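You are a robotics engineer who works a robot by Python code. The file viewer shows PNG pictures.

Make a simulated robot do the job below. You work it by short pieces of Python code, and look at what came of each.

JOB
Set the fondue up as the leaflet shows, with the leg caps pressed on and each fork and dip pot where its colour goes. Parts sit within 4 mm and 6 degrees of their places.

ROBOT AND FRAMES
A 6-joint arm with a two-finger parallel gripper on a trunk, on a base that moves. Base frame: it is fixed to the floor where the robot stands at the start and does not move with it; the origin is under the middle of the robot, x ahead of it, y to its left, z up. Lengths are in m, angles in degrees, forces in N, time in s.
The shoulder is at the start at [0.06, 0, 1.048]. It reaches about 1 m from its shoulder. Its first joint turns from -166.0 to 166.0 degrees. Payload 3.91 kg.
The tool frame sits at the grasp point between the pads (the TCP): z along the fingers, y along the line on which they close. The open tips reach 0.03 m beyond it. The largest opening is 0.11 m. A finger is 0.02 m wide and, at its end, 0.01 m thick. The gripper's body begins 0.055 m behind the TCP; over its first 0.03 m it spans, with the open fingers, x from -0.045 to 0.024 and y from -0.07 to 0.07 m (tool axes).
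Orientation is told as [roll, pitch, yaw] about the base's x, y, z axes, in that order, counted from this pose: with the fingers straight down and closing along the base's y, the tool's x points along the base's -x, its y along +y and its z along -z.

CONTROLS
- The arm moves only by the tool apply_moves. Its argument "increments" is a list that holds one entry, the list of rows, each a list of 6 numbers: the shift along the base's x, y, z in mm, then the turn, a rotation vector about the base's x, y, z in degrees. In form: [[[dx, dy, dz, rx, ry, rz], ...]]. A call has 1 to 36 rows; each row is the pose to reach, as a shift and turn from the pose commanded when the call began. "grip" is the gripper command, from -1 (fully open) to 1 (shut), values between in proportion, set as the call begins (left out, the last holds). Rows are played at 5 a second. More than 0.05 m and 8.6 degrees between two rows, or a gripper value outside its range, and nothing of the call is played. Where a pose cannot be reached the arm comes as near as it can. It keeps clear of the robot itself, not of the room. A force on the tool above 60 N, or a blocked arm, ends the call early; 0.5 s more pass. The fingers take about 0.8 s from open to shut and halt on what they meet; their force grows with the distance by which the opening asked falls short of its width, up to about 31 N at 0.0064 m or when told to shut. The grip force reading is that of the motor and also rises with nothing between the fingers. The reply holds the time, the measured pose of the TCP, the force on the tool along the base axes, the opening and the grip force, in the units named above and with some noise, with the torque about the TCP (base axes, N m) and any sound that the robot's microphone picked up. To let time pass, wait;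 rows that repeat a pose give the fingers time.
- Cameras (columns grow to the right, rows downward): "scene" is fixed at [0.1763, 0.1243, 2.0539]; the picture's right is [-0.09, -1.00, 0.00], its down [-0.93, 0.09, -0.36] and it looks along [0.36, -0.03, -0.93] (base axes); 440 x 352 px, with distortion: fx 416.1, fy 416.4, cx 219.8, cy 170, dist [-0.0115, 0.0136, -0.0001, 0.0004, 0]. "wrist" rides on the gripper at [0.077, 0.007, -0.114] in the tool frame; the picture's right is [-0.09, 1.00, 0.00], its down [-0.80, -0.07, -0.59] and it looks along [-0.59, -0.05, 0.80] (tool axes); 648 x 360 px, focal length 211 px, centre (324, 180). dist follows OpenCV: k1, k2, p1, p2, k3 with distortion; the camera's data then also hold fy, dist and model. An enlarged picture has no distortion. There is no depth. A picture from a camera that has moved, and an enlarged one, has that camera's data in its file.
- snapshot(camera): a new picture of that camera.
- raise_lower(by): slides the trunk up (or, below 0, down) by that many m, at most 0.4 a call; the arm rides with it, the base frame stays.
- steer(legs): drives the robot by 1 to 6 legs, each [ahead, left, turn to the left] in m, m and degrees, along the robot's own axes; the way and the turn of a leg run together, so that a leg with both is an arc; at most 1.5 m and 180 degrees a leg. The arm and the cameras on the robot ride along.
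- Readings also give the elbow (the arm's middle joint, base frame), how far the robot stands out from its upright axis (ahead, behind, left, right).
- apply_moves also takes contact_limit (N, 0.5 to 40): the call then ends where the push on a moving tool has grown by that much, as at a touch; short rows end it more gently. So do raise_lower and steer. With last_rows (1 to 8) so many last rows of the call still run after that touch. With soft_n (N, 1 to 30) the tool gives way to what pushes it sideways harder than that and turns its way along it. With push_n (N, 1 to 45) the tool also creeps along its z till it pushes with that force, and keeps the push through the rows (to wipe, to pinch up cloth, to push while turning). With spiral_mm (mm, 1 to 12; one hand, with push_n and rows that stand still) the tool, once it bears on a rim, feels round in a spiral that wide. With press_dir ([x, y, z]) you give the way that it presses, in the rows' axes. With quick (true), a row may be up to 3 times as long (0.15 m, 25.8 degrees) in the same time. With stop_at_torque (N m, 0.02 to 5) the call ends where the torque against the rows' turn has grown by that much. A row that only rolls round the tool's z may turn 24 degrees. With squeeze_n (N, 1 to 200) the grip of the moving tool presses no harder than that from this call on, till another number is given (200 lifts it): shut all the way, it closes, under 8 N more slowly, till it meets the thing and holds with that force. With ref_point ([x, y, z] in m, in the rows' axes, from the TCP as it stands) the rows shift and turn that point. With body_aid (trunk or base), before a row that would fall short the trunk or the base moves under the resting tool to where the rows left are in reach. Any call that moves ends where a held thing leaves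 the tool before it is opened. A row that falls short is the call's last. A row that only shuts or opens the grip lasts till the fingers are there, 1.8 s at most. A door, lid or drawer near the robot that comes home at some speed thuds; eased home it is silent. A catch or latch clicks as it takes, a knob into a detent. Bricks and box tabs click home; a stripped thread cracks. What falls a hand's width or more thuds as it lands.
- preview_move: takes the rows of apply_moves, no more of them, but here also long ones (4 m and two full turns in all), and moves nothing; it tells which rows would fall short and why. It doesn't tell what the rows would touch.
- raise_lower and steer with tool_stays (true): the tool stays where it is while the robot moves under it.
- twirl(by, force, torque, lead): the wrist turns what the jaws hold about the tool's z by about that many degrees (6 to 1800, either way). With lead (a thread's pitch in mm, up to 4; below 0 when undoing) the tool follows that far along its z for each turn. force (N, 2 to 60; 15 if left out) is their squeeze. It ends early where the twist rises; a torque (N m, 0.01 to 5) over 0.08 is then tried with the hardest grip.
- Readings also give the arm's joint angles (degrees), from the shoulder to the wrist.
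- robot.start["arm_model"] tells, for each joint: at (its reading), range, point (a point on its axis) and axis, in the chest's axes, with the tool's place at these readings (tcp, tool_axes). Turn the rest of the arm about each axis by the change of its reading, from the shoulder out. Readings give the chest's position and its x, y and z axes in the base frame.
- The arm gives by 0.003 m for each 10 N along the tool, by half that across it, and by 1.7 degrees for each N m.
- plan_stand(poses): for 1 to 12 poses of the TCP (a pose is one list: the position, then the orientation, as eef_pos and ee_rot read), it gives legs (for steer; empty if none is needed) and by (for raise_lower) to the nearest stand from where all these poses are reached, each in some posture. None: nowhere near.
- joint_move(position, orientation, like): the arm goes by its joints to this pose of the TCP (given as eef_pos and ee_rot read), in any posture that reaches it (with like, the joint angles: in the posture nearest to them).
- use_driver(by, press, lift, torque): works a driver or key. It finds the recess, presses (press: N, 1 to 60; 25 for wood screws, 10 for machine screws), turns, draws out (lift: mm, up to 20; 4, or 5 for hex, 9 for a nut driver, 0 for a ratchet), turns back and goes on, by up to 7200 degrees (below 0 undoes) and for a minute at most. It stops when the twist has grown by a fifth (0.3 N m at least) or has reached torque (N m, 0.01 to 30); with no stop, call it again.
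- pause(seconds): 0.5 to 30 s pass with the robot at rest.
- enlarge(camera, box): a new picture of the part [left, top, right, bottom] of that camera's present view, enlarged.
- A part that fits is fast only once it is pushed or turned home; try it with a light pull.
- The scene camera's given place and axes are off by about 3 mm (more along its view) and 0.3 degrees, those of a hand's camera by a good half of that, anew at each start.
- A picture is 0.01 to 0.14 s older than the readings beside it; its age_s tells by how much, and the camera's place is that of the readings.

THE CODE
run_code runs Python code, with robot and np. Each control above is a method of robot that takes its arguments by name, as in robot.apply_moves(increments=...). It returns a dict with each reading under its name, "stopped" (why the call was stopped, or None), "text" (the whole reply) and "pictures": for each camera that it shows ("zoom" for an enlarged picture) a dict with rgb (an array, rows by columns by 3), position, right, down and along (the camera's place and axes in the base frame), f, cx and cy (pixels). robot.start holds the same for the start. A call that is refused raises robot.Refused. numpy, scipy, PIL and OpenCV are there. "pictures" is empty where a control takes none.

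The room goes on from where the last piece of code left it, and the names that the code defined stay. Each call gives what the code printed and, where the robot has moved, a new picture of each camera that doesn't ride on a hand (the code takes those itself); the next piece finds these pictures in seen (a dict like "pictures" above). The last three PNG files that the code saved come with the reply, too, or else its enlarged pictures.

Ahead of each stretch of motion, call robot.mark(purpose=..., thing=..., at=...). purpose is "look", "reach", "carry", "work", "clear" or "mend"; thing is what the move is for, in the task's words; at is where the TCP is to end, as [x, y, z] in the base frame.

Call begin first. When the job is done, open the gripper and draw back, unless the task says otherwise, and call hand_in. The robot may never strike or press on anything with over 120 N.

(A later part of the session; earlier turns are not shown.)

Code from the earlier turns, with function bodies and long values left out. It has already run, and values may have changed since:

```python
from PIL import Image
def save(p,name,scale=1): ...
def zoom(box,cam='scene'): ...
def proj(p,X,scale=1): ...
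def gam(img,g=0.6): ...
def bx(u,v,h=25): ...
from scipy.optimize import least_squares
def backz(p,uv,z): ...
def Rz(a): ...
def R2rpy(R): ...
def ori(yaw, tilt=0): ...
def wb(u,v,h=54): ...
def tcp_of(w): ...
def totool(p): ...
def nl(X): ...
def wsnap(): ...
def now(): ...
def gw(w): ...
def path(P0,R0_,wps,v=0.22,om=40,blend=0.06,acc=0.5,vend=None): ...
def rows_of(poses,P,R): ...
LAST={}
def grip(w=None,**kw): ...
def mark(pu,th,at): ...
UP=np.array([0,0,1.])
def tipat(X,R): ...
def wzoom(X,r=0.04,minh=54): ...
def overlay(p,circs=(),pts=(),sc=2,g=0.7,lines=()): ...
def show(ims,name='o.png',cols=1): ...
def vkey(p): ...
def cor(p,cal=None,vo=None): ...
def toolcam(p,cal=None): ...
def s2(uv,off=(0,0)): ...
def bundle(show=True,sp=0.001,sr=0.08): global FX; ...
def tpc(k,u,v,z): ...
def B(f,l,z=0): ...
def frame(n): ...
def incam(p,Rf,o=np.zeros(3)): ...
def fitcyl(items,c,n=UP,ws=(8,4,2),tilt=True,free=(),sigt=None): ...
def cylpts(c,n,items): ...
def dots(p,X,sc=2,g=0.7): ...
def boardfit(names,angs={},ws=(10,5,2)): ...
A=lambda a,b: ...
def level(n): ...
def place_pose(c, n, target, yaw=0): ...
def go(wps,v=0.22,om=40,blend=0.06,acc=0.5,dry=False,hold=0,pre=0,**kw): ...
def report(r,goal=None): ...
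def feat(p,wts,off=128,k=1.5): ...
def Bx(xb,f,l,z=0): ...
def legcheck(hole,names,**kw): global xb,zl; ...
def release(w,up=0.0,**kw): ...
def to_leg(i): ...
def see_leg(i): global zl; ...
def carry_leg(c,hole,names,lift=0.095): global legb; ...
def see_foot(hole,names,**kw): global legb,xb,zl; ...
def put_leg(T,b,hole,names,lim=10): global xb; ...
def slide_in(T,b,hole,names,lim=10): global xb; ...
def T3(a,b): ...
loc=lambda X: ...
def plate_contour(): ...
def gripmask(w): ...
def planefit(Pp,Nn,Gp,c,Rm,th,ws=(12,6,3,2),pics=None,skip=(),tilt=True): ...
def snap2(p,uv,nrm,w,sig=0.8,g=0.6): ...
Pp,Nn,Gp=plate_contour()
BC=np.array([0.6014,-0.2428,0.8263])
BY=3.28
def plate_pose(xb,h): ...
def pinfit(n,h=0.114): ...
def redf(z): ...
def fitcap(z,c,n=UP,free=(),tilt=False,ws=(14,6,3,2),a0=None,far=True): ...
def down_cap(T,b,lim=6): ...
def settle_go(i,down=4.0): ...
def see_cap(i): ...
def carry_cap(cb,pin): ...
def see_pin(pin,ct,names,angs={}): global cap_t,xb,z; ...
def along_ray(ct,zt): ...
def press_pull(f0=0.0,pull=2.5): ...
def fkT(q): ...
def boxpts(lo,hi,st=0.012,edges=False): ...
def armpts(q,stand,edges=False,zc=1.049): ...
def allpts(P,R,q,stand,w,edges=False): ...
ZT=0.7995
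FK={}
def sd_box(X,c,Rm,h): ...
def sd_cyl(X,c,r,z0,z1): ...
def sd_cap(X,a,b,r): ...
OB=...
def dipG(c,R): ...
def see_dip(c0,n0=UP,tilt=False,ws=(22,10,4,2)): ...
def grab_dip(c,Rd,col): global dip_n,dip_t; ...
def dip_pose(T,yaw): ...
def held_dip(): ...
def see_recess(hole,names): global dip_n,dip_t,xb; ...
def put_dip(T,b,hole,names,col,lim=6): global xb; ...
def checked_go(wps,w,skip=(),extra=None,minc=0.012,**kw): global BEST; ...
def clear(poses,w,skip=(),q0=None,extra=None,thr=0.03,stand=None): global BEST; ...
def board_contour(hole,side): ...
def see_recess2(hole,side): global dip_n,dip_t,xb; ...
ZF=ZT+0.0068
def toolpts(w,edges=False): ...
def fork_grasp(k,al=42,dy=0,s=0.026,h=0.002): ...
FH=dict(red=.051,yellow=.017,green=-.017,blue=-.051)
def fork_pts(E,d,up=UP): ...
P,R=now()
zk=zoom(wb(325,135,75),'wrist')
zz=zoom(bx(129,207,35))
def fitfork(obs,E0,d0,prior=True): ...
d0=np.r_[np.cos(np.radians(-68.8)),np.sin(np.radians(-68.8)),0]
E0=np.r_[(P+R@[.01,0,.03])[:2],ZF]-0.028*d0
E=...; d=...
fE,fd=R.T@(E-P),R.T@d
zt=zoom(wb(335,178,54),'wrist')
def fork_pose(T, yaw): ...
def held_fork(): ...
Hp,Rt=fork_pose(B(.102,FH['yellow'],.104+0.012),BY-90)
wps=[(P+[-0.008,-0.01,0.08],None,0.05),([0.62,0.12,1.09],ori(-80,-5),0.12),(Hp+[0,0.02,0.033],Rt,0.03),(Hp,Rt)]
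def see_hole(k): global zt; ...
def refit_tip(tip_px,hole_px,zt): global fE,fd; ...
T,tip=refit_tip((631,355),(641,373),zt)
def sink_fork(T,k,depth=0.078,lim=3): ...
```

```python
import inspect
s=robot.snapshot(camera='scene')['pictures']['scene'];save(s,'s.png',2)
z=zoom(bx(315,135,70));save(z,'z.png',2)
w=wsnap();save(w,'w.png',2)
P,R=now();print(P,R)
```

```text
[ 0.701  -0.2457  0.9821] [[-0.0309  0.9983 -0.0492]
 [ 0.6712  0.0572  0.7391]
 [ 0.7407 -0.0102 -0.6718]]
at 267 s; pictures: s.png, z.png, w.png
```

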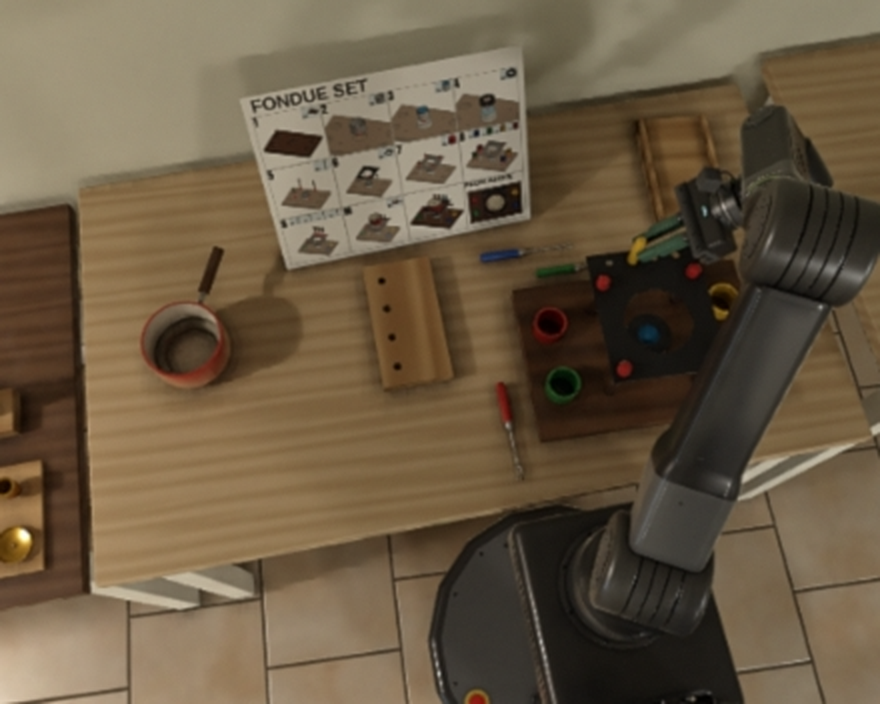

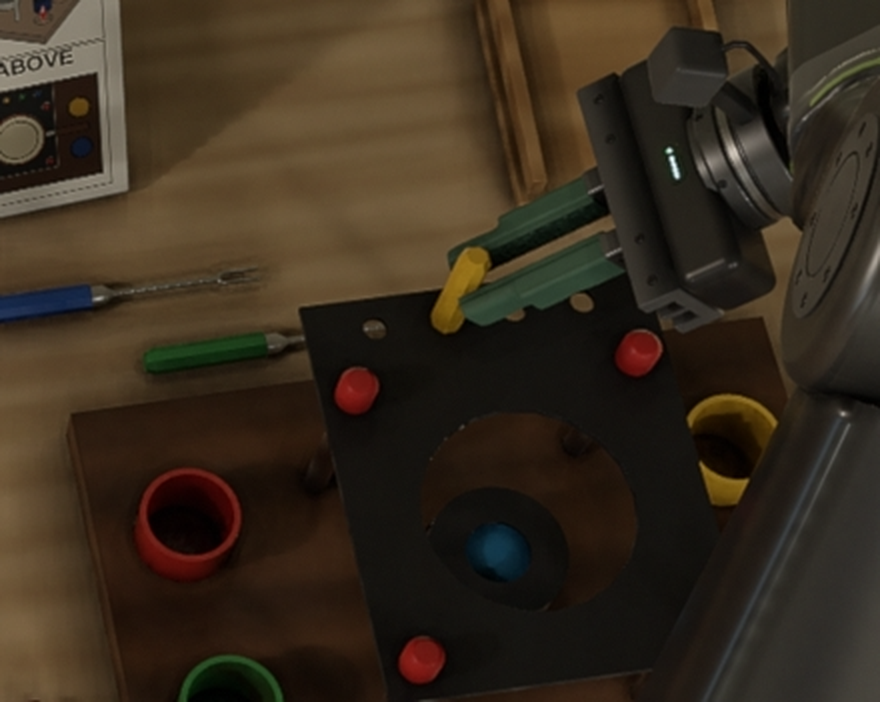

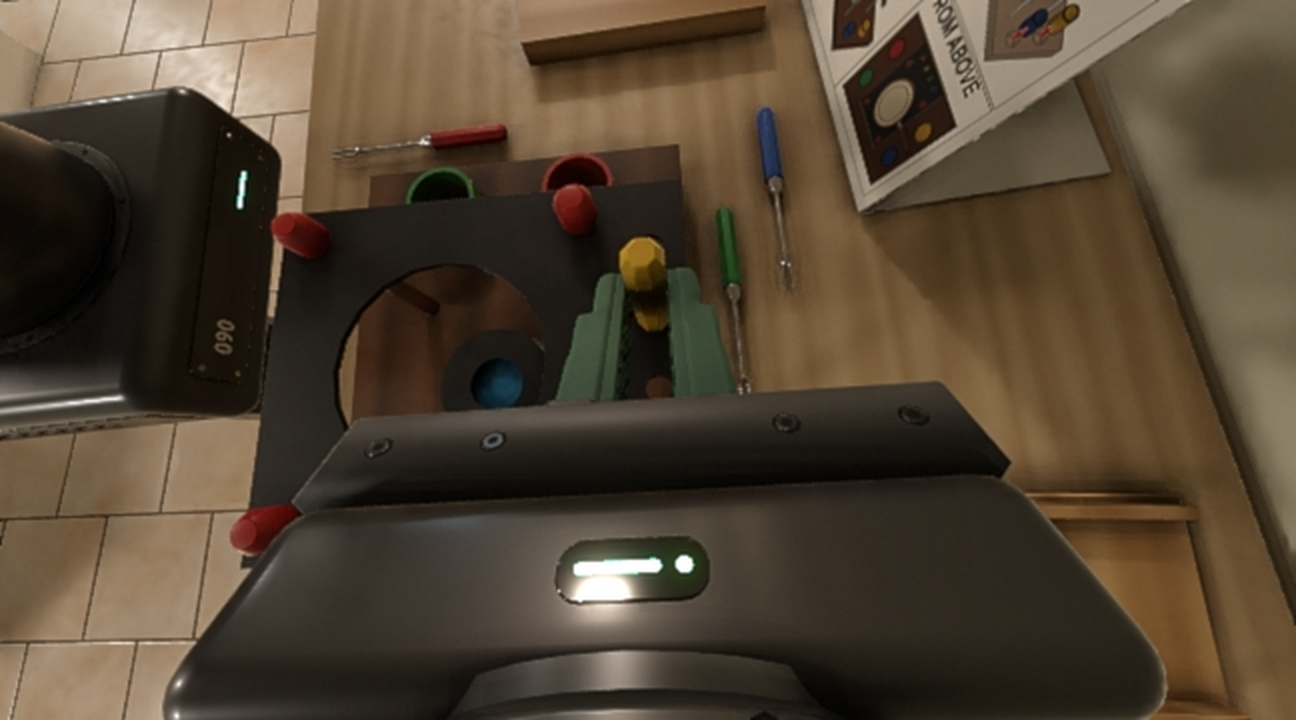

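```python
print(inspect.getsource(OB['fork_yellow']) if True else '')
FK['yellow']=(B(.102,.017,.104+0.065),B(.102,.017,0.011))
print(FK['yellow'],OB['fork_yellow'](np.array([B(.102,.017,.15)])),OB['fork_yellow'](np.array([B(.102,.047,.15)])))
P,R=now()
G,Rf=fork_grasp('green',al=42,dy=0,s=0.024)
print(G,R2rpy(Rf))
H=G+UP*0.04
wps=[(P+UP*0.055-R[:,2]*0.01,None,0.03),(np.array([H[0],H[1]-0.03,1.04]),ori(-86,10),0.06),(H+UP*0.06,Rf,0.05),(H,Rf)]
ps=path(P,R,wps,v=0.22,om=38)
qs=clear(ps,0.026,q0=LAST['r']['joint angles'])
qs=clear([(H,Rf),(G,Rf)],0.025,q0=qs[-1])
```

```text
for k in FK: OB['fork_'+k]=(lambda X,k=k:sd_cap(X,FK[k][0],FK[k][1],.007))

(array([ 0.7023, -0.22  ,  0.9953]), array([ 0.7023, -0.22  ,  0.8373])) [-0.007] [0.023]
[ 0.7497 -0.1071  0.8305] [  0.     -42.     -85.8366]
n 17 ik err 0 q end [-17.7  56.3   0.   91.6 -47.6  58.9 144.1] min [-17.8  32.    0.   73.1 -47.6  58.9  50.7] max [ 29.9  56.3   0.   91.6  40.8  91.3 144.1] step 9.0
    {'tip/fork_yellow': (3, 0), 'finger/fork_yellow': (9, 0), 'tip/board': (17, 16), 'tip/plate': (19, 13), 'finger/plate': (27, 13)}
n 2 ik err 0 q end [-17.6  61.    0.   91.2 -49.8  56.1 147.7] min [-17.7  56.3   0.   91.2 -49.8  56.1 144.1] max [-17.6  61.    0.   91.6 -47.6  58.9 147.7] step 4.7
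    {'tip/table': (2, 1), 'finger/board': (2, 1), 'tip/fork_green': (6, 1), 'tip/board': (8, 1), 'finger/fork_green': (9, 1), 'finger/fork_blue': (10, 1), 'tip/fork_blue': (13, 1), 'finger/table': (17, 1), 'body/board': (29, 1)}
at 267 s; pictures: none, as the robot has not moved
```

```python
mark('clear','yellow fork',P+UP*0.055)
release(0.025)
P,R=now()
mark('reach','green fork',G)
wps=[(P+UP*0.055-R[:,2]*0.012,None,0.025),(np.array([H[0],H[1]-0.02,1.045]),ori(-86,12),0.06),(H+UP*0.07+[0.003,0,0],Rf,0.05),(H+[0.001,0,0],Rf)]
checked_go(wps,0.025,skip=('tip/fork_yellow','finger/fork_yellow'),v=0.22,om=38)
w=wsnap()
E,Tp=FK['green'];d=(Tp-E)/np.linalg.norm(Tp-E)
zh=zoom(wb(*proj(cor(w),E+0.06*d)[0],90),'wrist')
show([overlay(zh,lines=fork_pts(E,d),g=0.6)])
zp=zoom(bx(329,160,50))
Image.fromarray(dots(zp, B(0,0,0.104)+np.c_[Pp,0*Pp[:,0]]@Rz(BY).T)).save('p.png')
```

```text
t=267.3 tcp=[ 0.7011 -0.2455  0.9823] rpy=[ -0.96  47.84 -87.44] F=[1.0, -0.6, 0.2] M=[0.01, 0.02, 0.01] w=0.0255 gf=0.1 q=[29.0, 45.6, 0.0, 74.9, 41.3, 87.4, 50.5]
  >> ['mean force: [0.1, -0.25, 0.06]']
n 18 ik err 0 q end [-17.7  56.4   0.   91.4 -47.6  59.  144. ] min [-17.8  31.6   0.   72.6 -47.6  59.   50.7] max [ 29.9  56.4   0.   91.4  40.8  92.  144. ] step 8.2
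    {'tip/board': (18, 17), 'tip/plate': (22, 14), 'finger/plate': (30, 14)}
t=271.9 tcp=[ 0.7536 -0.1042  0.8715] rpy=[ -0.06 -41.91 -85.66] F=[0.0, -0.5, 1.0] M=[0.03, 0.03, 0.02] w=0.0255 gf=0.0 q=[-17.9, 56.2, 0.0, 90.8, -47.3, 59.4, 143.3] err=[2.9 2.9 1. ] [0.08 0.05 0.13]
at 272 s; pictures: scene, o.png, p.png
```

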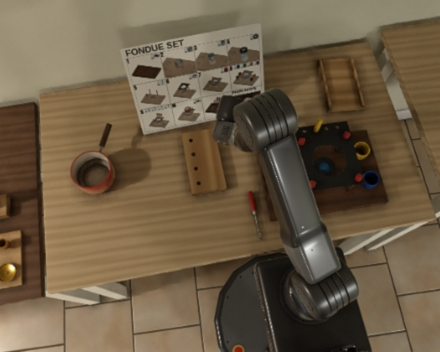

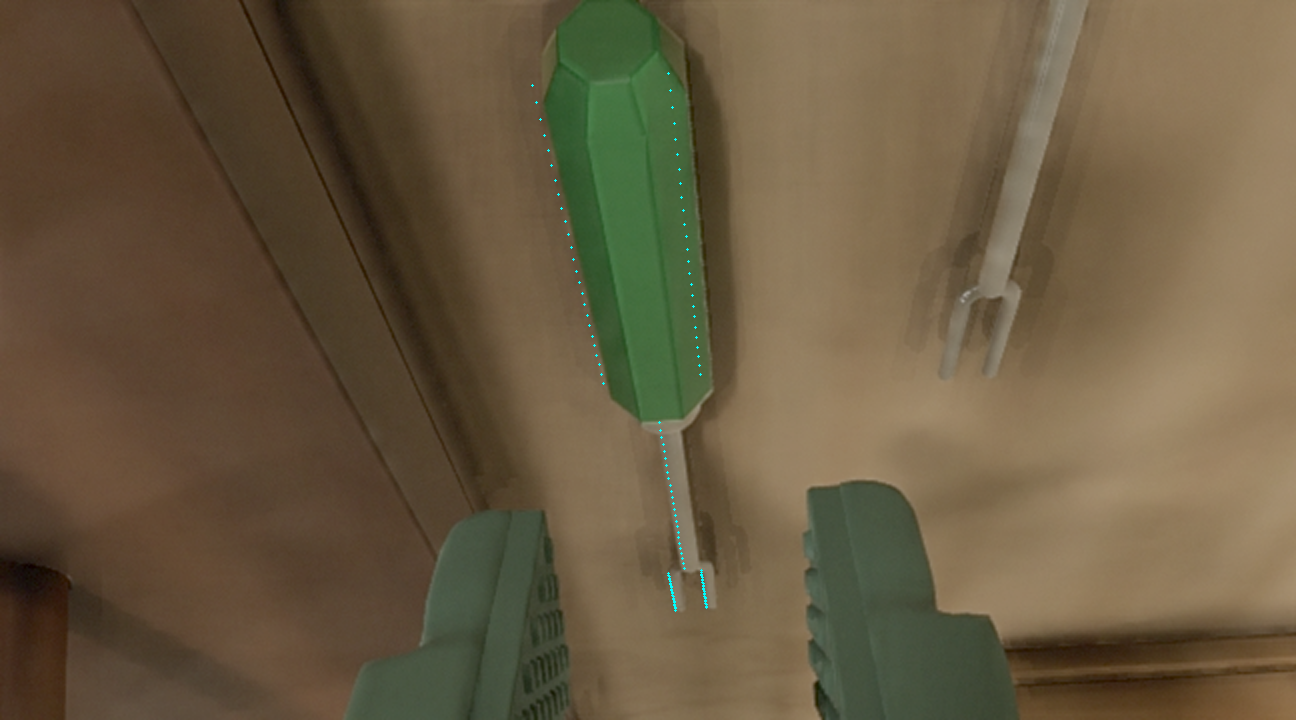

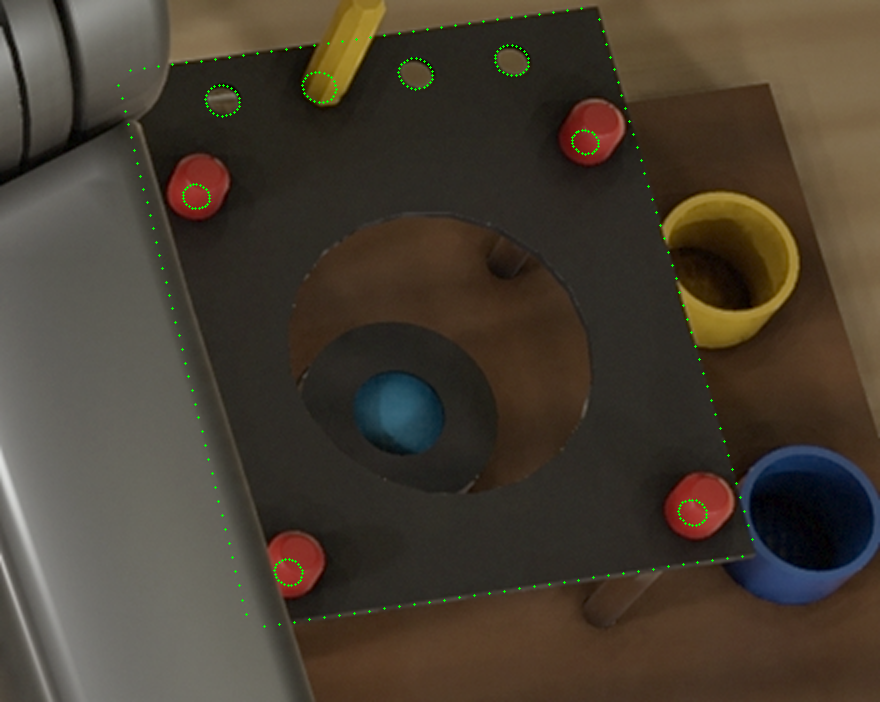

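```python
q_=cor(zh)
a=backz(q_,s2([[545,95],[688,80],[610,398],[712,390]]),ZF);print(a, np.linalg.norm(a[0]-a[1]),np.linalg.norm(a[2]-a[3]))
c1=(a[0]+a[1])/2;c2=(a[2]+a[3])/2;t=backz(q_,s2([[697,610]]),ZF-0.002)[0]
print(c1,c2,t,np.degrees(np.arctan2(*(c2-c1)[1::-1])),np.degrees(np.arctan2(*(t-c1)[1::-1])))
print('end face',backz(q_,s2([[607,35]]),ZF))
be=backz(q_,s2([[130,0],[435,550]]),BC[2]);print('board top edge',be)
print('board bottom edge',backz(q_,s2([[240,0],[480,505]]),ZT))
print('blue tip',backz(q_,s2([[967,377],[1068,0]]),ZF-0.002))
print(toolpts(0.025)['finger'][:, 1].max(),toolpts(0.025)['tip'][:,1].max(), toolpts(0.025)['finger'][:,2].max())
```

```text
[[ 0.7437 -0.1027  0.8063]
 [ 0.7577 -0.1014  0.8063]
 [ 0.7478 -0.1655  0.8063]
 [ 0.7619 -0.1646  0.8063]] 0.01402507877365419 0.014121382098850752
[ 0.7507 -0.102   0.8063] [ 0.7548 -0.1651  0.8063] [ 0.7618 -0.2601  0.8043] -86.25437257893861 -85.982328893737
end face [[ 0.7501 -0.0948  0.8063]]
board top edge [[ 0.7168 -0.0646  0.8263]
 [ 0.7228 -0.1679  0.8263]]
board bottom edge [[ 0.7158 -0.0964  0.7995]
 [ 0.7241 -0.2148  0.7995]]
blue tip [[ 0.7981 -0.1683  0.8043]
 [ 0.7934 -0.0953  0.8043]]
0.0285 0.0225 0.01
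at 272 s; pictures: none, as the robot has not moved
```

```python
dv=np.array([np.cos(np.radians(-86.0)),np.sin(np.radians(-86.0)),0])
E=np.array([0.7503,-0.0975,ZF]);FK['green']=(E,E+0.158*dv)
G,Rf=fork_grasp('green',al=42,dy=0,s=0.024,h=0.0025);G=G+[0.0005,0,0]
print(G)
mark('reach','green fork',G)
go([(G,Rf)],v=0.05,grip=gw(0.022),contact_limit=4)
w=wsnap();zh=zoom(wb(325,150,90),'wrist')
show([overlay(zh,lines=fork_pts(E,dv),g=0.6)])
```

```text
[ 0.7516 -0.1088  0.831 ]
t=274.0 tcp=[ 0.7505 -0.1102  0.8297] rpy=[ -0.1  -41.91 -85.66] F=[-0.4, -0.8, -0.1] M=[0.04, -0.01, -0.01] w=0.0225 gf=0.1 q=[-17.3, 60.8, 0.0, 91.0, -49.9, 56.1, 147.3] err=[-1.1 -1.4 -1.3] [0.08 0.08 0.27]
at 274 s; pictures: scene, o.png
```

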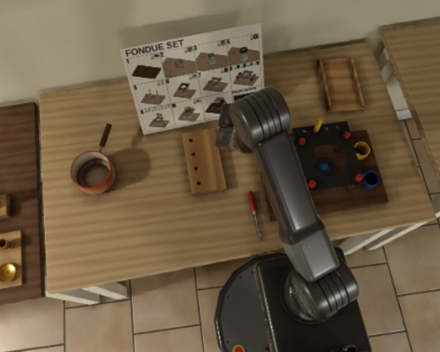

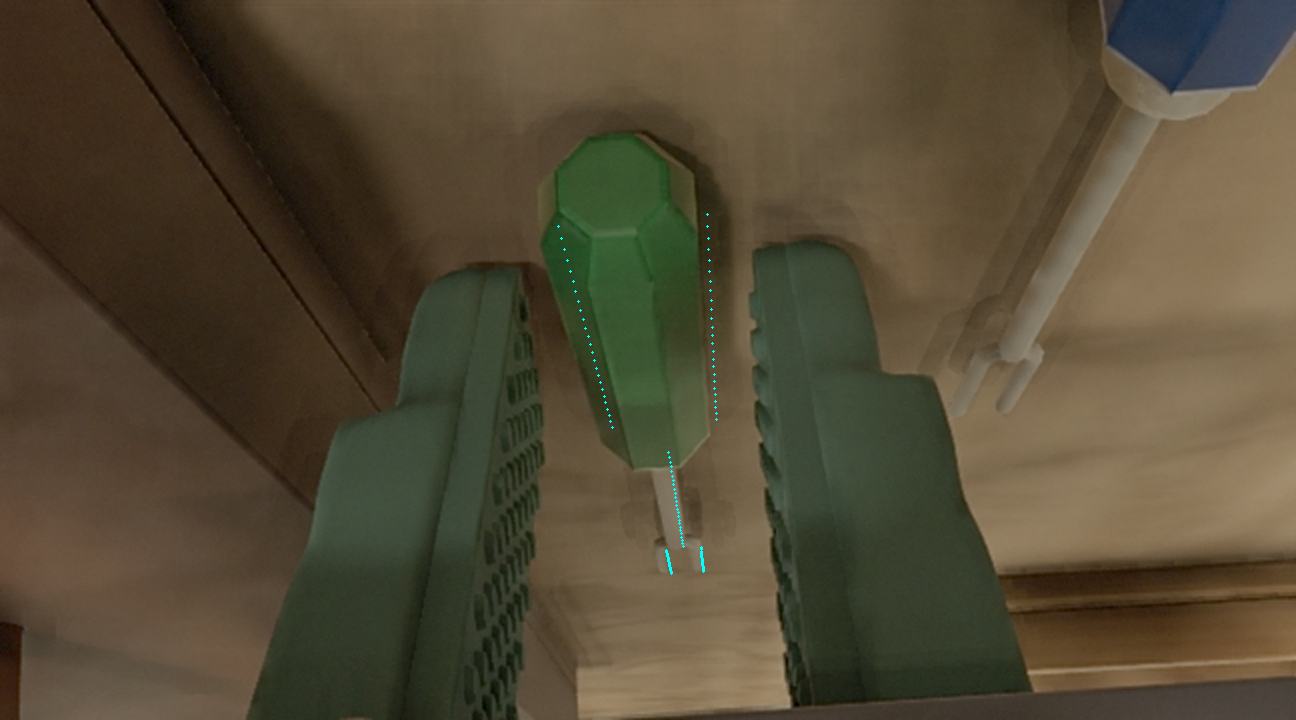

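```python
grip(None,squeeze_n=25)
w=wsnap();zg=zoom(wb(325,150,90),'wrist')
P,R=now()
E0=E+[-0.001,0,0]
show([overlay(zg,lines=fork_pts(E0,dv),g=0.6)])
print(R.T@(E0-P)*1000,R.T@dv)
```

```text
t=274.8 tcp=[ 0.7509 -0.1098  0.8303] rpy=[  0.28 -42.12 -86.34] F=[1.0, -0.1, 1.8] M=[0.06, 0.0, 0.0] w=0.0134 gf=25.1 q=[-17.3, 60.8, 0.0, 90.8, -49.9, 56.3, 147.7]
  >> ['mean force: [0.2, -0.12, 0.77]']
[25.2782 -0.8601  9.4459] [-0.7417  0.0026  0.6707]
at 275 s; pictures: scene, o.png
```

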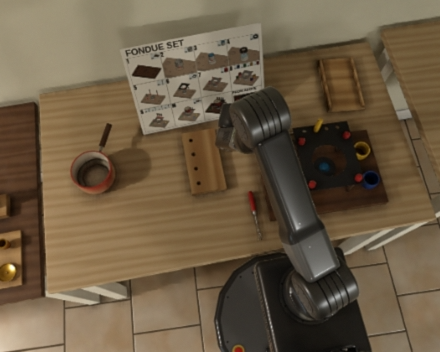

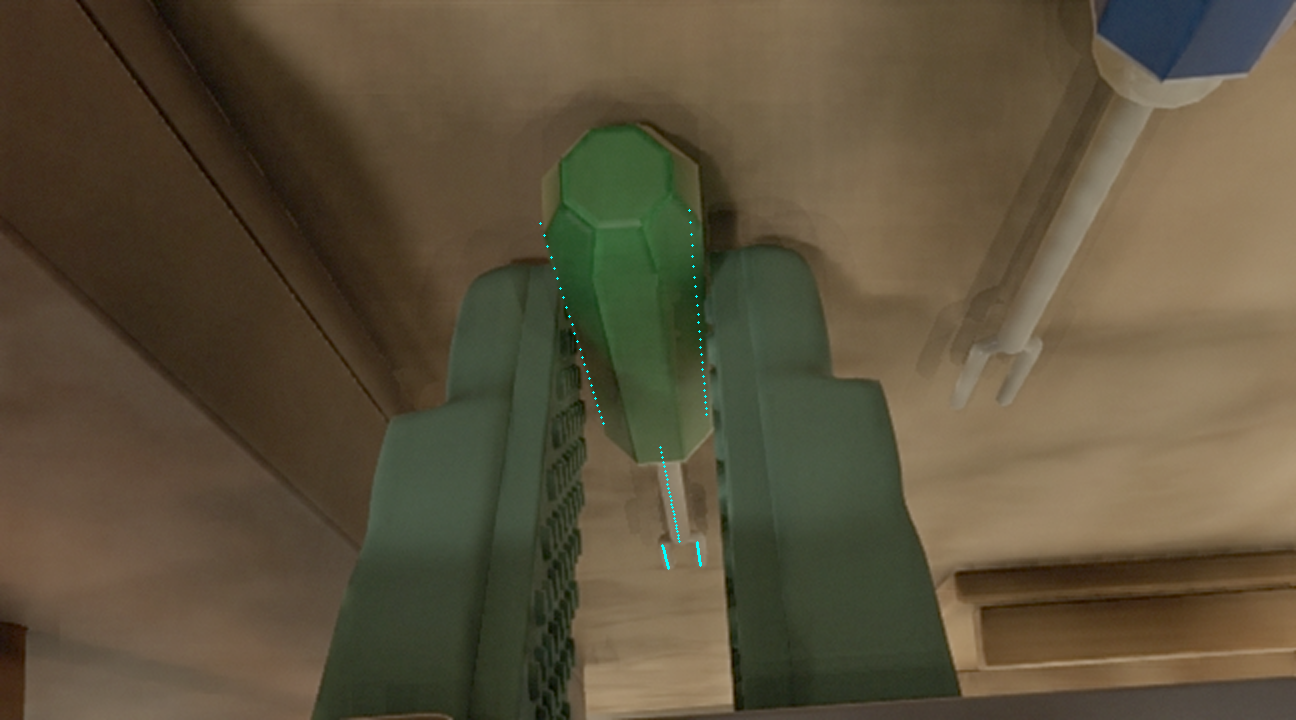

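```python
obs=[(zg,0.0,(615,176),0.7),(zg,0.138,(684,541),0.7),(zg,0.158,(686,567),0.7)]
Ef,df=fitfork(obs,E0+[0.0008,0,0],dv)
fE=R.T@(Ef-P);fd=R.T@df
Th=B(.102,FH['green'],.116)
Ph,Rh=fork_pose(Th,BY-90);print(Ph,R2rpy(Rh))
wps=[(P+[0.004,0,0.09],None,0.05),(Ph+[0.045,0.02,0.04],ori(-87,-30),0.05),(Ph+UP*0.033,Rh,0.02),(Ph,Rh)]
ps=path(P,R,wps,v=0.22,om=38)
qs=clear(ps,0.0134,q0=LAST['r']['joint angles'],skip=('fork_green',),extra=held_fork())
for p_,r_ in ps: print(p_.round(3),(p_+r_@(fE+.158*fd)).round(3))
Pe,Re=fork_pose(B(.102,FH['green'],.104-0.093),BY-90)
clear([(Pe,Re)],0.025,q0=qs[-1],skip=('fork_green',));
```

```text
fork in tool: end [26.6 -0.2  9.5] dir [-0.746  0.002  0.666] tip [-91.3   0.2 114.6] res [ 0.2 -0.  -0.9  0.7  0.9 -0.6]
[ 0.7058 -0.2787  1.0867] [ -0.2024  48.2675 -86.8707]
n 17 ik err 0 q end [ 32.6  39.6   0.   66.6  40.8 100.5  57.2] min [-17.3  33.2   0.   62.6 -49.5  56.8  57.2] max [ 32.6  60.    0.   91.2  40.9 102.7 147.1] step 10.4
    {'finger/board': (10, 0), 'tip/table': (12, 0), 'held/plate': (12, 16), 'tip/board': (16, 0), 'held/table': (16, 0), 'tip/fork_blue': (18, 0), 'finger/fork_blue': (20, 0), 'finger/plate': (23, 3), 'tip/plate': (24, 4), 'finger/table': (26, 0), 'held/fork_yellow': (27, 16)}
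[ 0.751 -0.11   0.84 ] [ 0.761 -0.254  0.816]
[ 0.753 -0.11   0.87 ] [ 0.763 -0.254  0.846]
[ 0.754 -0.113  0.908] [ 0.764 -0.257  0.881]
[ 0.754 -0.123  0.938] [ 0.764 -0.264  0.898]
[ 0.754 -0.138  0.96 ] [ 0.763 -0.273  0.902]
[ 0.754 -0.154  0.981] [ 0.762 -0.28   0.907]
[ 0.753 -0.17   1.003] [ 0.761 -0.284  0.912]
[ 0.753 -0.185  1.025] [ 0.759 -0.287  0.92 ]
[ 0.752 -0.201  1.046] [ 0.758 -0.288  0.929]
[ 0.752 -0.216  1.068] [ 0.756 -0.287  0.94 ]
[ 0.752 -0.232  1.09 ] [ 0.755 -0.286  0.953]
[ 0.75  -0.247  1.11 ] [ 0.753 -0.282  0.968]
[ 0.743 -0.26   1.122] [ 0.744 -0.276  0.976]
[ 0.727 -0.269  1.123] [ 0.727 -0.266  0.977]
[ 0.71  -0.277  1.118] [ 0.708 -0.256  0.973]
[ 0.706 -0.279  1.097] [ 0.704 -0.254  0.952]
[ 0.706 -0.279  1.087] [ 0.704 -0.254  0.942]
n 1 ik err 0 q end [32.5 48.   0.  71.2 40.  90.5 48.8]
    {'tip/plate': (24, 0), 'tip/fork_yellow': (25, 0), 'finger/caps': (27, 0), 'tip/caps': (28, 0)}
at 275 s; pictures: none, as the robot has not moved
```

```python
mark('carry','green fork',Ph)
checked_go(wps,0.0134,skip=('fork_green',),extra=held_fork(),minc=0.008,v=0.2,om=34)
T,tip=see_hole('green')
```

```text
n 19 ik err 0 q end [ 32.6  39.6   0.   66.6  40.8 100.5  57.2] min [-17.3  33.2   0.   62.4 -49.5  56.7  57.2] max [ 32.6  60.    0.   91.2  40.9 102.8 147.1] step 9.1
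    {'finger/board': (10, 0), 'tip/table': (11, 0), 'held/plate': (12, 18), 'held/table': (15, 0), 'tip/board': (16, 0), 'tip/fork_blue': (17, 0), 'finger/fork_blue': (19, 0), 'finger/plate': (24, 3), 'tip/plate': (25, 4), 'finger/table': (26, 0), 'held/fork_yellow': (27, 18)}
t=279.7 tcp=[ 0.7059 -0.2796  1.0869] rpy=[ -0.02  48.56 -86.89] F=[0.6, -0.3, -0.6] M=[-0.05, -0.03, -0.02] w=0.0134 gf=25.5 q=[32.3, 39.4, 0.0, 66.6, 41.2, 100.4, 57.5] err=[ 0.1 -1.   0.2] [ 0.3  -0.11 -0.15]
tip-nominal [ 0.4571 -0.1955 12.3245] lean [0.1083 0.2984]
at 280 s; pictures: scene, o.png
```

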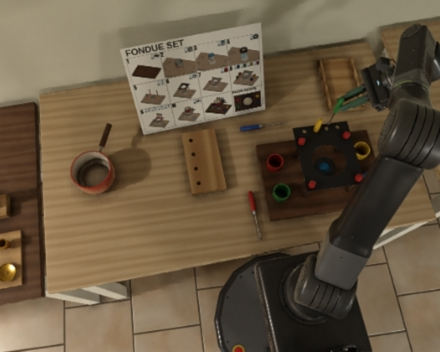

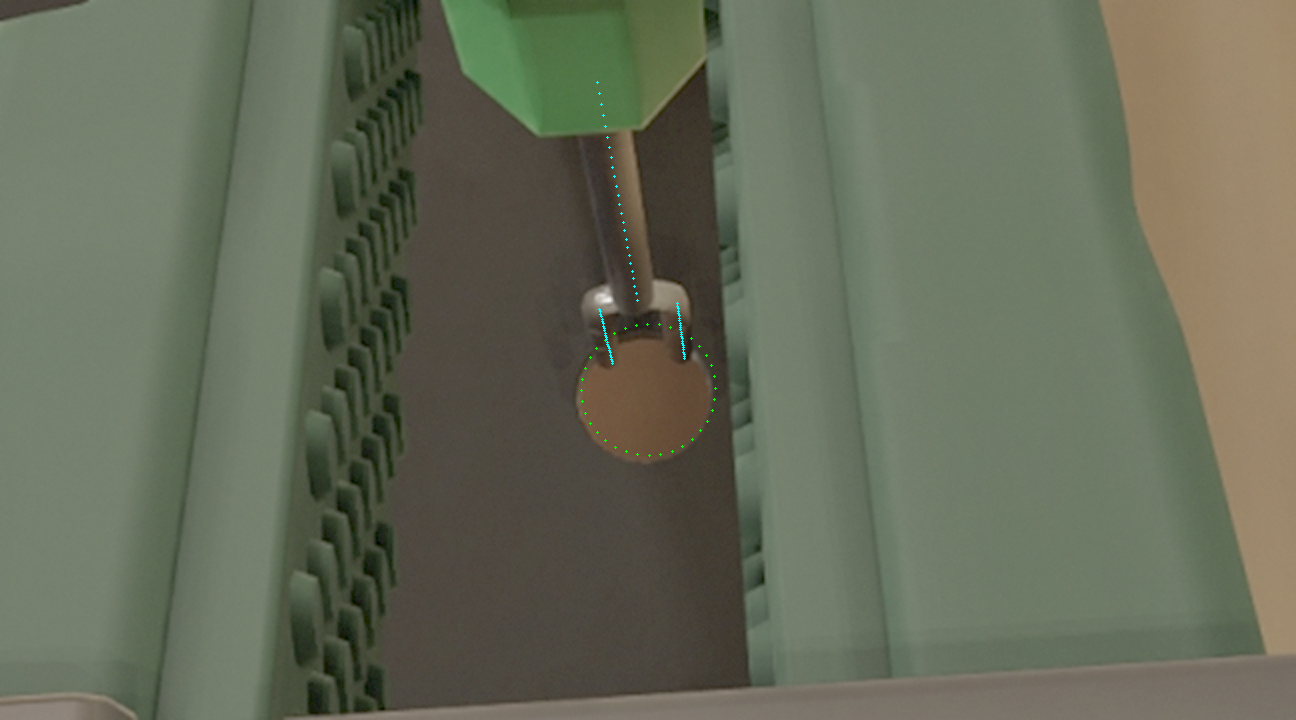

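```python
T,tip=refit_tip((645,357),(645,396),zt)
sink_fork(T,'green',0.0955,lim=4)
```

```text
tip-hole [ 0.4707  0.7231 12.3245] lean [-0.0045  0.4318] fd [-0.7446  0.0005  0.6675]
t=284.8 tcp=[ 0.7051 -0.2783  0.9814] rpy=[ -0.22  48.19 -86.9 ] F=[-0.5, -0.3, 0.3] M=[0.0, -0.02, 0.02] w=0.0134 gf=25.3 q=[32.0, 47.6, 0.0, 71.4, 40.1, 90.2, 49.3] err=[-0.4  0.9  2.1] [0.05 0.12 0.14]
  >> ["stopped in row 9: the force on the tool changed by as much as was asked; the commanded pose now lies on the row's line, as far along as the tool got"]
tip-hole [ -0.7253   1.065  -93.3413]
at 285 s; pictures: scene, o.png
```

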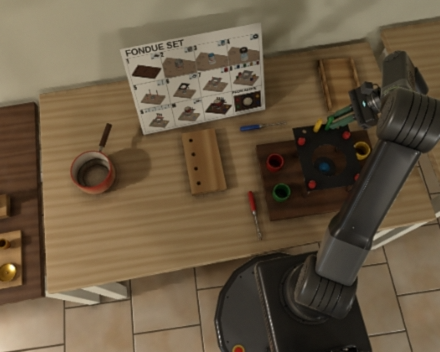

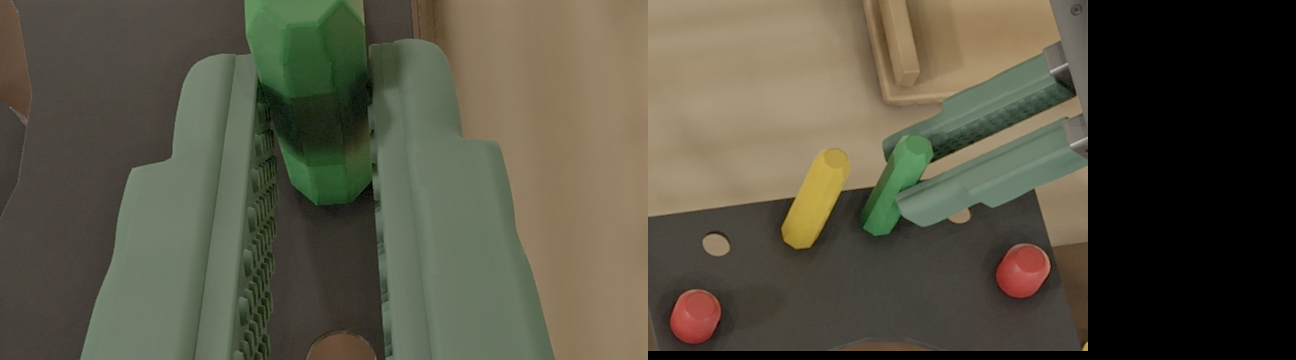

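```python
FK['green']=(B(.102,-.017,.104+0.065),B(.102,-.017,0.011))
dv=np.array([np.cos(np.radians(-86.3)),np.sin(np.radians(-86.3)),0]);E=np.array([0.7868,-0.009,ZF]);FK['blue']=(E,E+0.158*dv)
P,R=now()
for al in (42,40,38):
    G,Rf=fork_grasp('blue',al=al,dy=0,s=0.022,h=0.0025);H=G+UP*0.04
    print(al,G);clear([(H+UP*0.06,Rf),(H,Rf),(G,Rf)],0.025,q0=[-17.3,60.8,0,91,-49.9,56.1,147.3],thr=0.04)
for al in (42,40,38):
  for s_ in (0.024,0.022,0.020):
    G,Rf=fork_grasp('blue',al=al,dy=0,s=s_,h=0.0025)
    e_=Rf.T@(E-G);d_=Rf.T@dv
    sv=(fE,fd);fE,fd=e_,d_
    Pe,Re=fork_pose(B(.102,FH['blue'],.104-0.093),BY-90);fE,fd=sv
    print(al,s_);clear([(Pe,Re)],0.022,q0=LAST['r']['joint angles'],skip=('fork_blue',))
```

```text
42 [ 0.7874 -0.0183  0.831 ]
n 3 ik err 0 q end [-24.7  65.8   0.   76.  -40.9  66.3 142.7] min [-24.9  55.8   0.   76.  -40.9  66.3 136.3] max [-24.7  65.8   0.   76.6 -38.6  73.8 142.7] step 5.8
    {'tip/table': (2, 2), 'tip/fork_blue': (6, 2), 'finger/fork_blue': (9, 2), 'camera/rack': (14, 2), 'finger/table': (17, 2), 'body/leaflet': (24, 2), 'finger/leaflet': (29, 2), 'tip/leaflet': (32, 2), 'camera/table': (38, 2), 'camera/leaflet': (38, 2)}
40 [ 0.7875 -0.0194  0.8314]
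n 3 ik err 0 q end [-24.3  65.    0.   76.5 -39.7  64.7 141.7] min [-24.4  55.1   0.   76.5 -39.7  64.7 135.3] max [-24.3  65.    0.   77.  -37.2  72.5 141.7] step 5.8
    {'tip/table': (2, 2), 'tip/fork_blue': (6, 2), 'finger/fork_blue': (10, 2), 'finger/table': (18, 2), 'camera/rack': (19, 2), 'body/leaflet': (25, 2), 'finger/leaflet': (29, 2), 'tip/leaflet': (32, 2)}
38 [ 0.7875 -0.0204  0.8318]
n 3 ik err 0 q end [-23.8  64.3   0.   77.  -38.5  63.1 140.7] min [-23.9  54.4   0.   76.9 -38.5  63.1 134.2] max [-23.8  64.3   0.   77.4 -35.9  71.2 140.7] step 5.8
    {'tip/table': (2, 2), 'tip/fork_blue': (6, 2), 'finger/fork_blue': (10, 2), 'finger/table': (18, 2), 'camera/rack': (25, 2), 'body/leaflet': (26, 2), 'finger/leaflet': (29, 2), 'tip/leaflet': (32, 2)}
42 0.024
n 1 ik err 0 q end [35.3 49.7  0.  67.3 38.5 93.4 48.2]
    {'tip/caps': (10, 0), 'finger/caps': (22, 0), 'tip/fork_green': (25, 0), 'tip/plate': (26, 0)}
42 0.022
n 1 ik err 0 q end [35.3 49.6  0.  67.3 38.5 93.6 48.3]
    {'tip/caps': (12, 0), 'finger/caps': (24, 0), 'tip/fork_green': (25, 0), 'tip/plate': (28, 0)}
42 0.02
n 1 ik err 0 q end [35.3 49.4  0.  67.2 38.5 93.8 48.5]
    {'tip/caps': (14, 0), 'tip/fork_green': (25, 0), 'finger/caps': (26, 0)}
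40 0.024
n 1 ik err 0 q end [35.8 50.6  0.  66.7 39.7 94.9 47.8]
    {'tip/caps': (10, 0), 'finger/caps': (21, 0), 'tip/fork_green': (25, 0), 'tip/plate': (26, 0)}
40 0.022
n 1 ik err 0 q end [35.8 50.4  0.  66.6 39.7 95.1 47.9]
    {'tip/caps': (12, 0), 'finger/caps': (23, 0), 'tip/fork_green': (25, 0), 'tip/plate': (28, 0)}
40 0.02
n 1 ik err 0 q end [35.8 50.2  0.  66.6 39.8 95.3 48.1]
    {'tip/caps': (13, 0), 'finger/caps': (25, 0), 'tip/fork_green': (25, 0), 'tip/plate': (30, 0)}
38 0.024
n 1 ik err 0 q end [36.3 51.5  0.  66.1 40.9 96.4 47.5]
    {'tip/caps': (10, 0), 'finger/caps': (20, 0), 'tip/fork_green': (25, 0), 'tip/plate': (25, 0)}
38 0.022
n 1 ik err 0 q end [36.3 51.3  0.  66.  41.  96.5 47.6]
    {'tip/caps': (11, 0), 'finger/caps': (22, 0), 'tip/fork_green': (25, 0), 'tip/plate': (27, 0)}
38 0.02
n 1 ik err 0 q end [36.3 51.1  0.  66.  41.  96.7 47.7]
    {'tip/caps': (13, 0), 'finger/caps': (24, 0), 'tip/fork_green': (25, 0), 'tip/plate': (29, 0)}
at 285 s; pictures: none, as the robot has not moved
```

```python
G,Rf=fork_grasp('blue',al=39,dy=0,s=0.022,h=0.0025);H=G+UP*0.04
def to_blue(P,R): return [(P+UP*0.06-R[:,2]*0.012,None,0.025),(np.array([0.735,-0.13,1.06]),ori(-86,8),0.06),(H+UP*0.07+[-0.02,-0.01,0],Rf,0.05),(H+[-0.002,-0.001,0],Rf)]
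ps=path(P,R,to_blue(P,R),v=0.22,om=38)
clear(ps,0.025,q0=LAST['r']['joint angles'],skip=('tip/fork_green','finger/fork_green'),thr=0.04)
if BEST>0.015:
    mark('clear','green fork',P+UP*0.06)
    release(0.024)
    P,R=now()
    mark('reach','blue fork',G)
    checked_go(to_blue(P,R),0.025,skip=('tip/fork_green','finger/fork_green'),v=0.22,om=38)
    w=wsnap()
    zh=zoom(wb(*proj(cor(w),E+0.05*dv)[0],90),'wrist')
    show([overlay(zh,lines=fork_pts(E,dv),g=0.6)]);save(w,'w.png',2)
```

```text
n 17 ik err 0 q end [-24.1  60.3   0.   77.7 -38.1  66.6 138.9] min [-24.1  29.7   0.   69.  -38.1  64.6  49.5] max [ 32.9  60.3   0.   85.7  39.9  95.  138.9] step 9.4
    {'tip/fork_yellow': (21, 5), 'tip/fork_blue': (30, 16), 'tip/plate': (33, 0), 'finger/caps': (34, 0), 'tip/caps': (34, 0), 'finger/fork_yellow': (39, 5)}
t=285.6 tcp=[ 0.7046 -0.2774  0.982 ] rpy=[ -0.21  48.02 -86.91] F=[0.8, -0.2, 0.1] M=[0.03, -0.03, 0.01] w=0.0244 gf=0.0 q=[32.0, 47.5, 0.0, 71.5, 40.1, 90.2, 49.3]
  >> ['mean force: [-0.08, -0.03, -0.27]']
n 17 ik err 0 q end [-24.1  60.3   0.   77.7 -38.1  66.6 138.9] min [-24.1  29.7   0.   69.2 -38.1  64.6  49.5] max [ 32.8  60.3   0.   85.7  39.8  94.9 138.9] step 9.5
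    {'tip/fork_yellow': (21, 5)}
t=290.0 tcp=[ 0.7844 -0.0213  0.8718] rpy=[ -0.39 -38.74 -85.74] F=[0.0, -0.6, 0.4] M=[0.01, 0.0, -0.02] w=0.0244 gf=0.1 q=[-24.1, 60.0, 0.0, 77.7, -38.1, 66.6, 138.3] err=[-1.1 -0.4  0.2] [0.23 0.32 0.31]
at 290 s; pictures: scene, o.png, w.png
```

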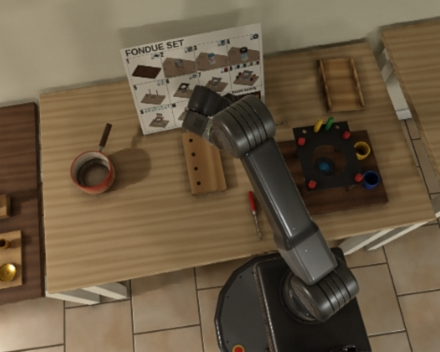

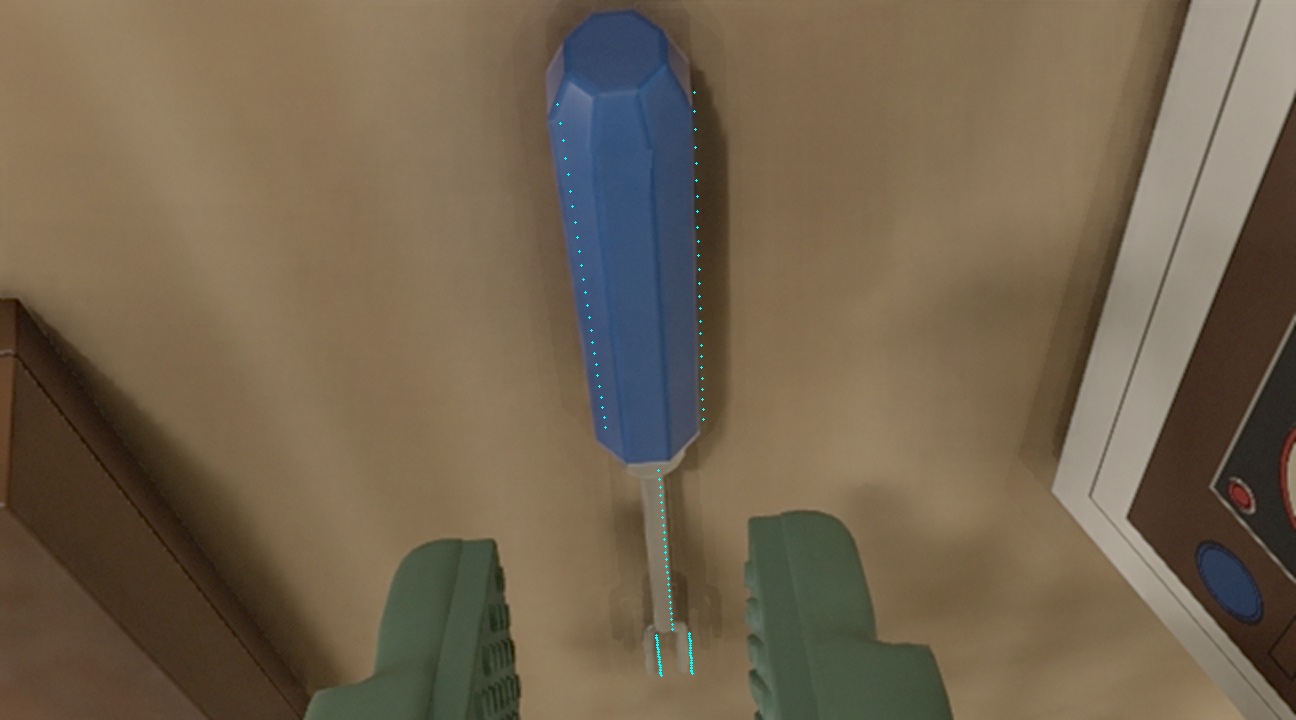

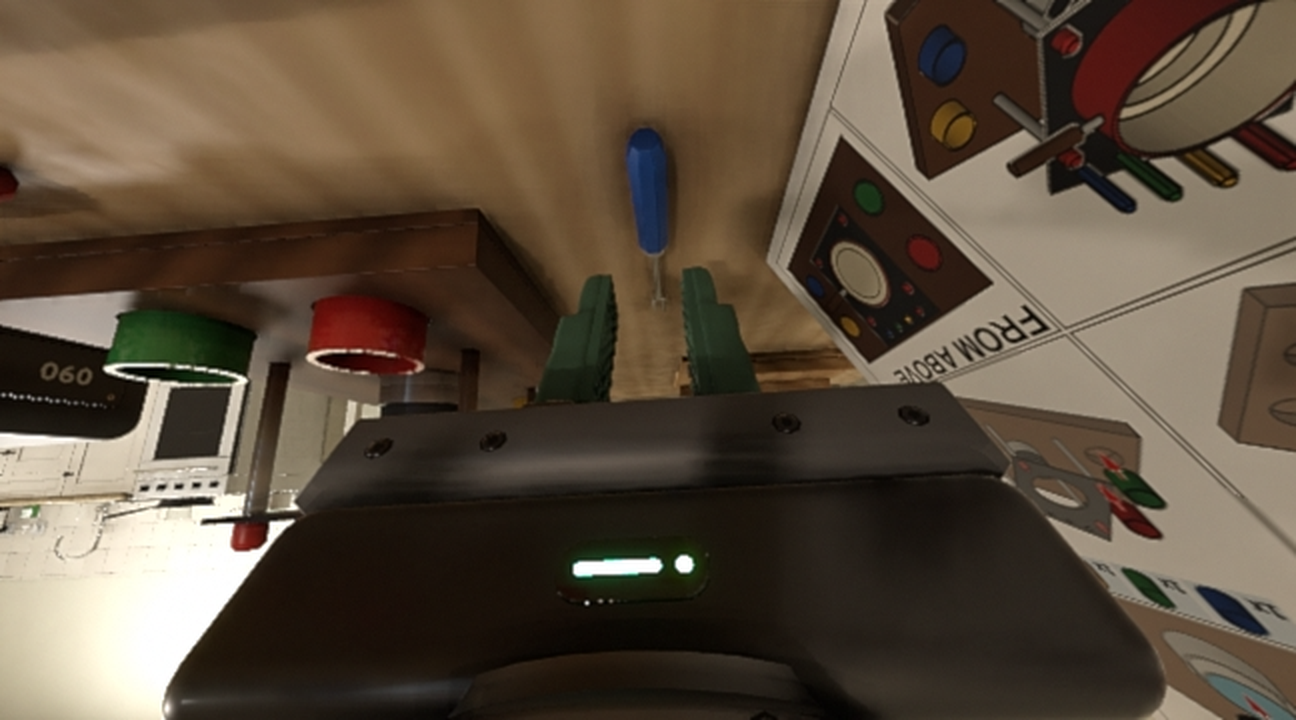

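```python
q_=cor(zh)
a=backz(q_,s2([[549,112],[692,98],[597,438],[700,430]]),ZF);c1=(a[0]+a[1])/2;c2=(a[2]+a[3])/2
ef=backz(q_,s2([[617,53]]),ZF)[0];t=backz(q_,s2([[670,675]]),ZF-0.002)[0]
print(c1,c2,ef,t)
E=np.array([0.7861,-0.0098,ZF]);E=c1-0.0052*dv;FK['blue']=(E,E+0.158*dv);print(E)
G,Rf=fork_grasp('blue',al=39,dy=0,s=0.022,h=0.003)
mark('reach','blue fork',G)
r=go([(G,Rf)],v=0.05,contact_limit=4)
w=wsnap();zh=zoom(wb(325,150,90),'wrist')
show([overlay(zh,lines=fork_pts(E,dv),g=0.6)])
```

```text
[ 0.7866 -0.0149  0.8063] [ 0.7903 -0.0767  0.8063] [ 0.7864 -0.0082  0.8063] [ 0.7961 -0.1722  0.8043]
[ 0.7863 -0.0097  0.8063]
t=292.0 tcp=[ 0.789  -0.02    0.8329] rpy=[  0.22 -39.1  -86.64] F=[-0.2, 0.5, -0.2] M=[0.01, -0.01, -0.03] w=0.0244 gf=0.0 q=[-24.0, 64.6, 0.0, 76.4, -39.2, 64.1, 141.2] err=[2.  0.5 0.8] [-0.09 -0.18 -0.2 ]
at 292 s; pictures: scene, o.png
```

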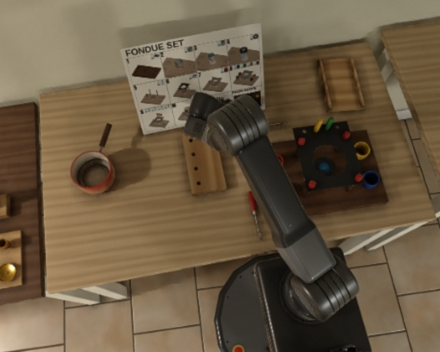

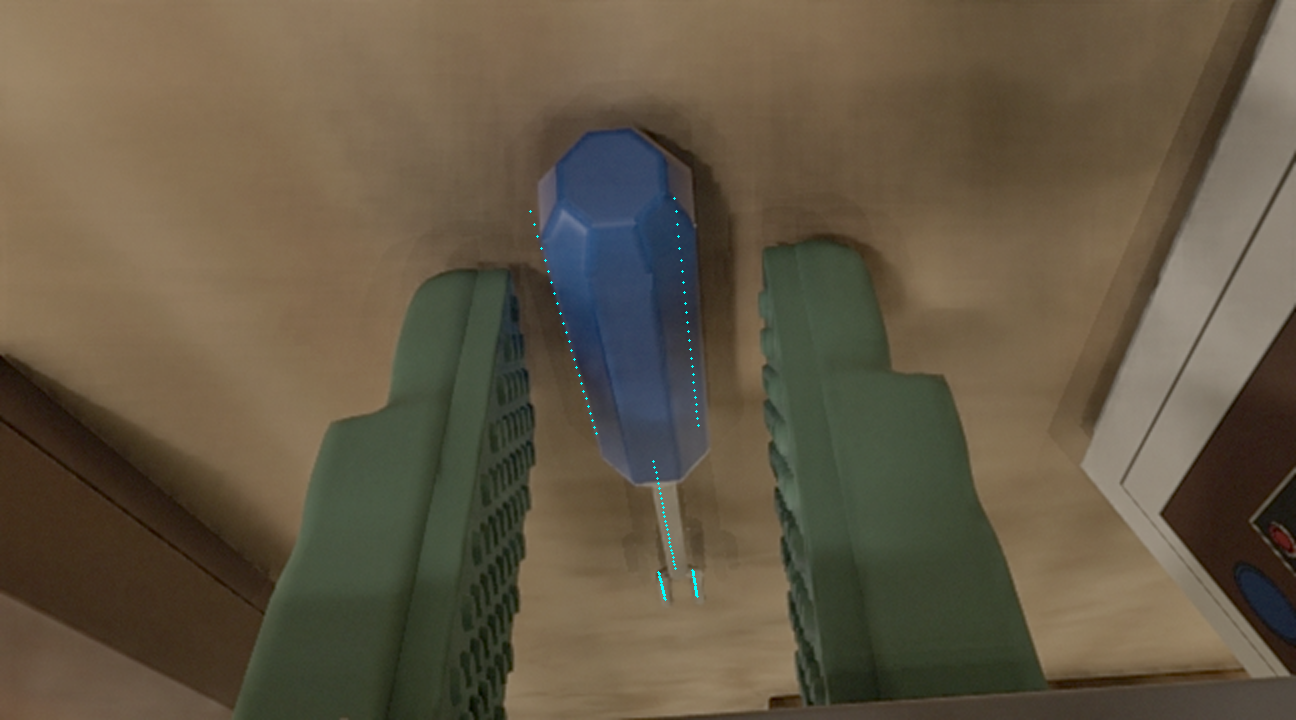

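```python
grip(None,squeeze_n=25)
w=wsnap();zg=zoom(wb(325,150,90),'wrist')
P,R=now()
E0=E+[0.0015,0,0]
show([overlay(zg,lines=fork_pts(E0,dv),g=0.6)])
print(R.T@(E0-P)*1000,R.T@dv)
```

```text
t=293.1 tcp=[ 0.7874 -0.0205  0.8322] rpy=[ -0.05 -39.21 -86.52] F=[0.3, 1.5, 0.6] M=[0.02, 0.03, 0.0] w=0.0133 gf=25.0 q=[-24.0, 64.6, 0.0, 76.3, -39.2, 64.4, 141.1]
  >> ['mean force: [0.12, -0.11, 0.2]']
[24.7588  1.0792 13.2873] [-0.7748  0.0045  0.6321]
at 293 s; pictures: scene, o.png
```

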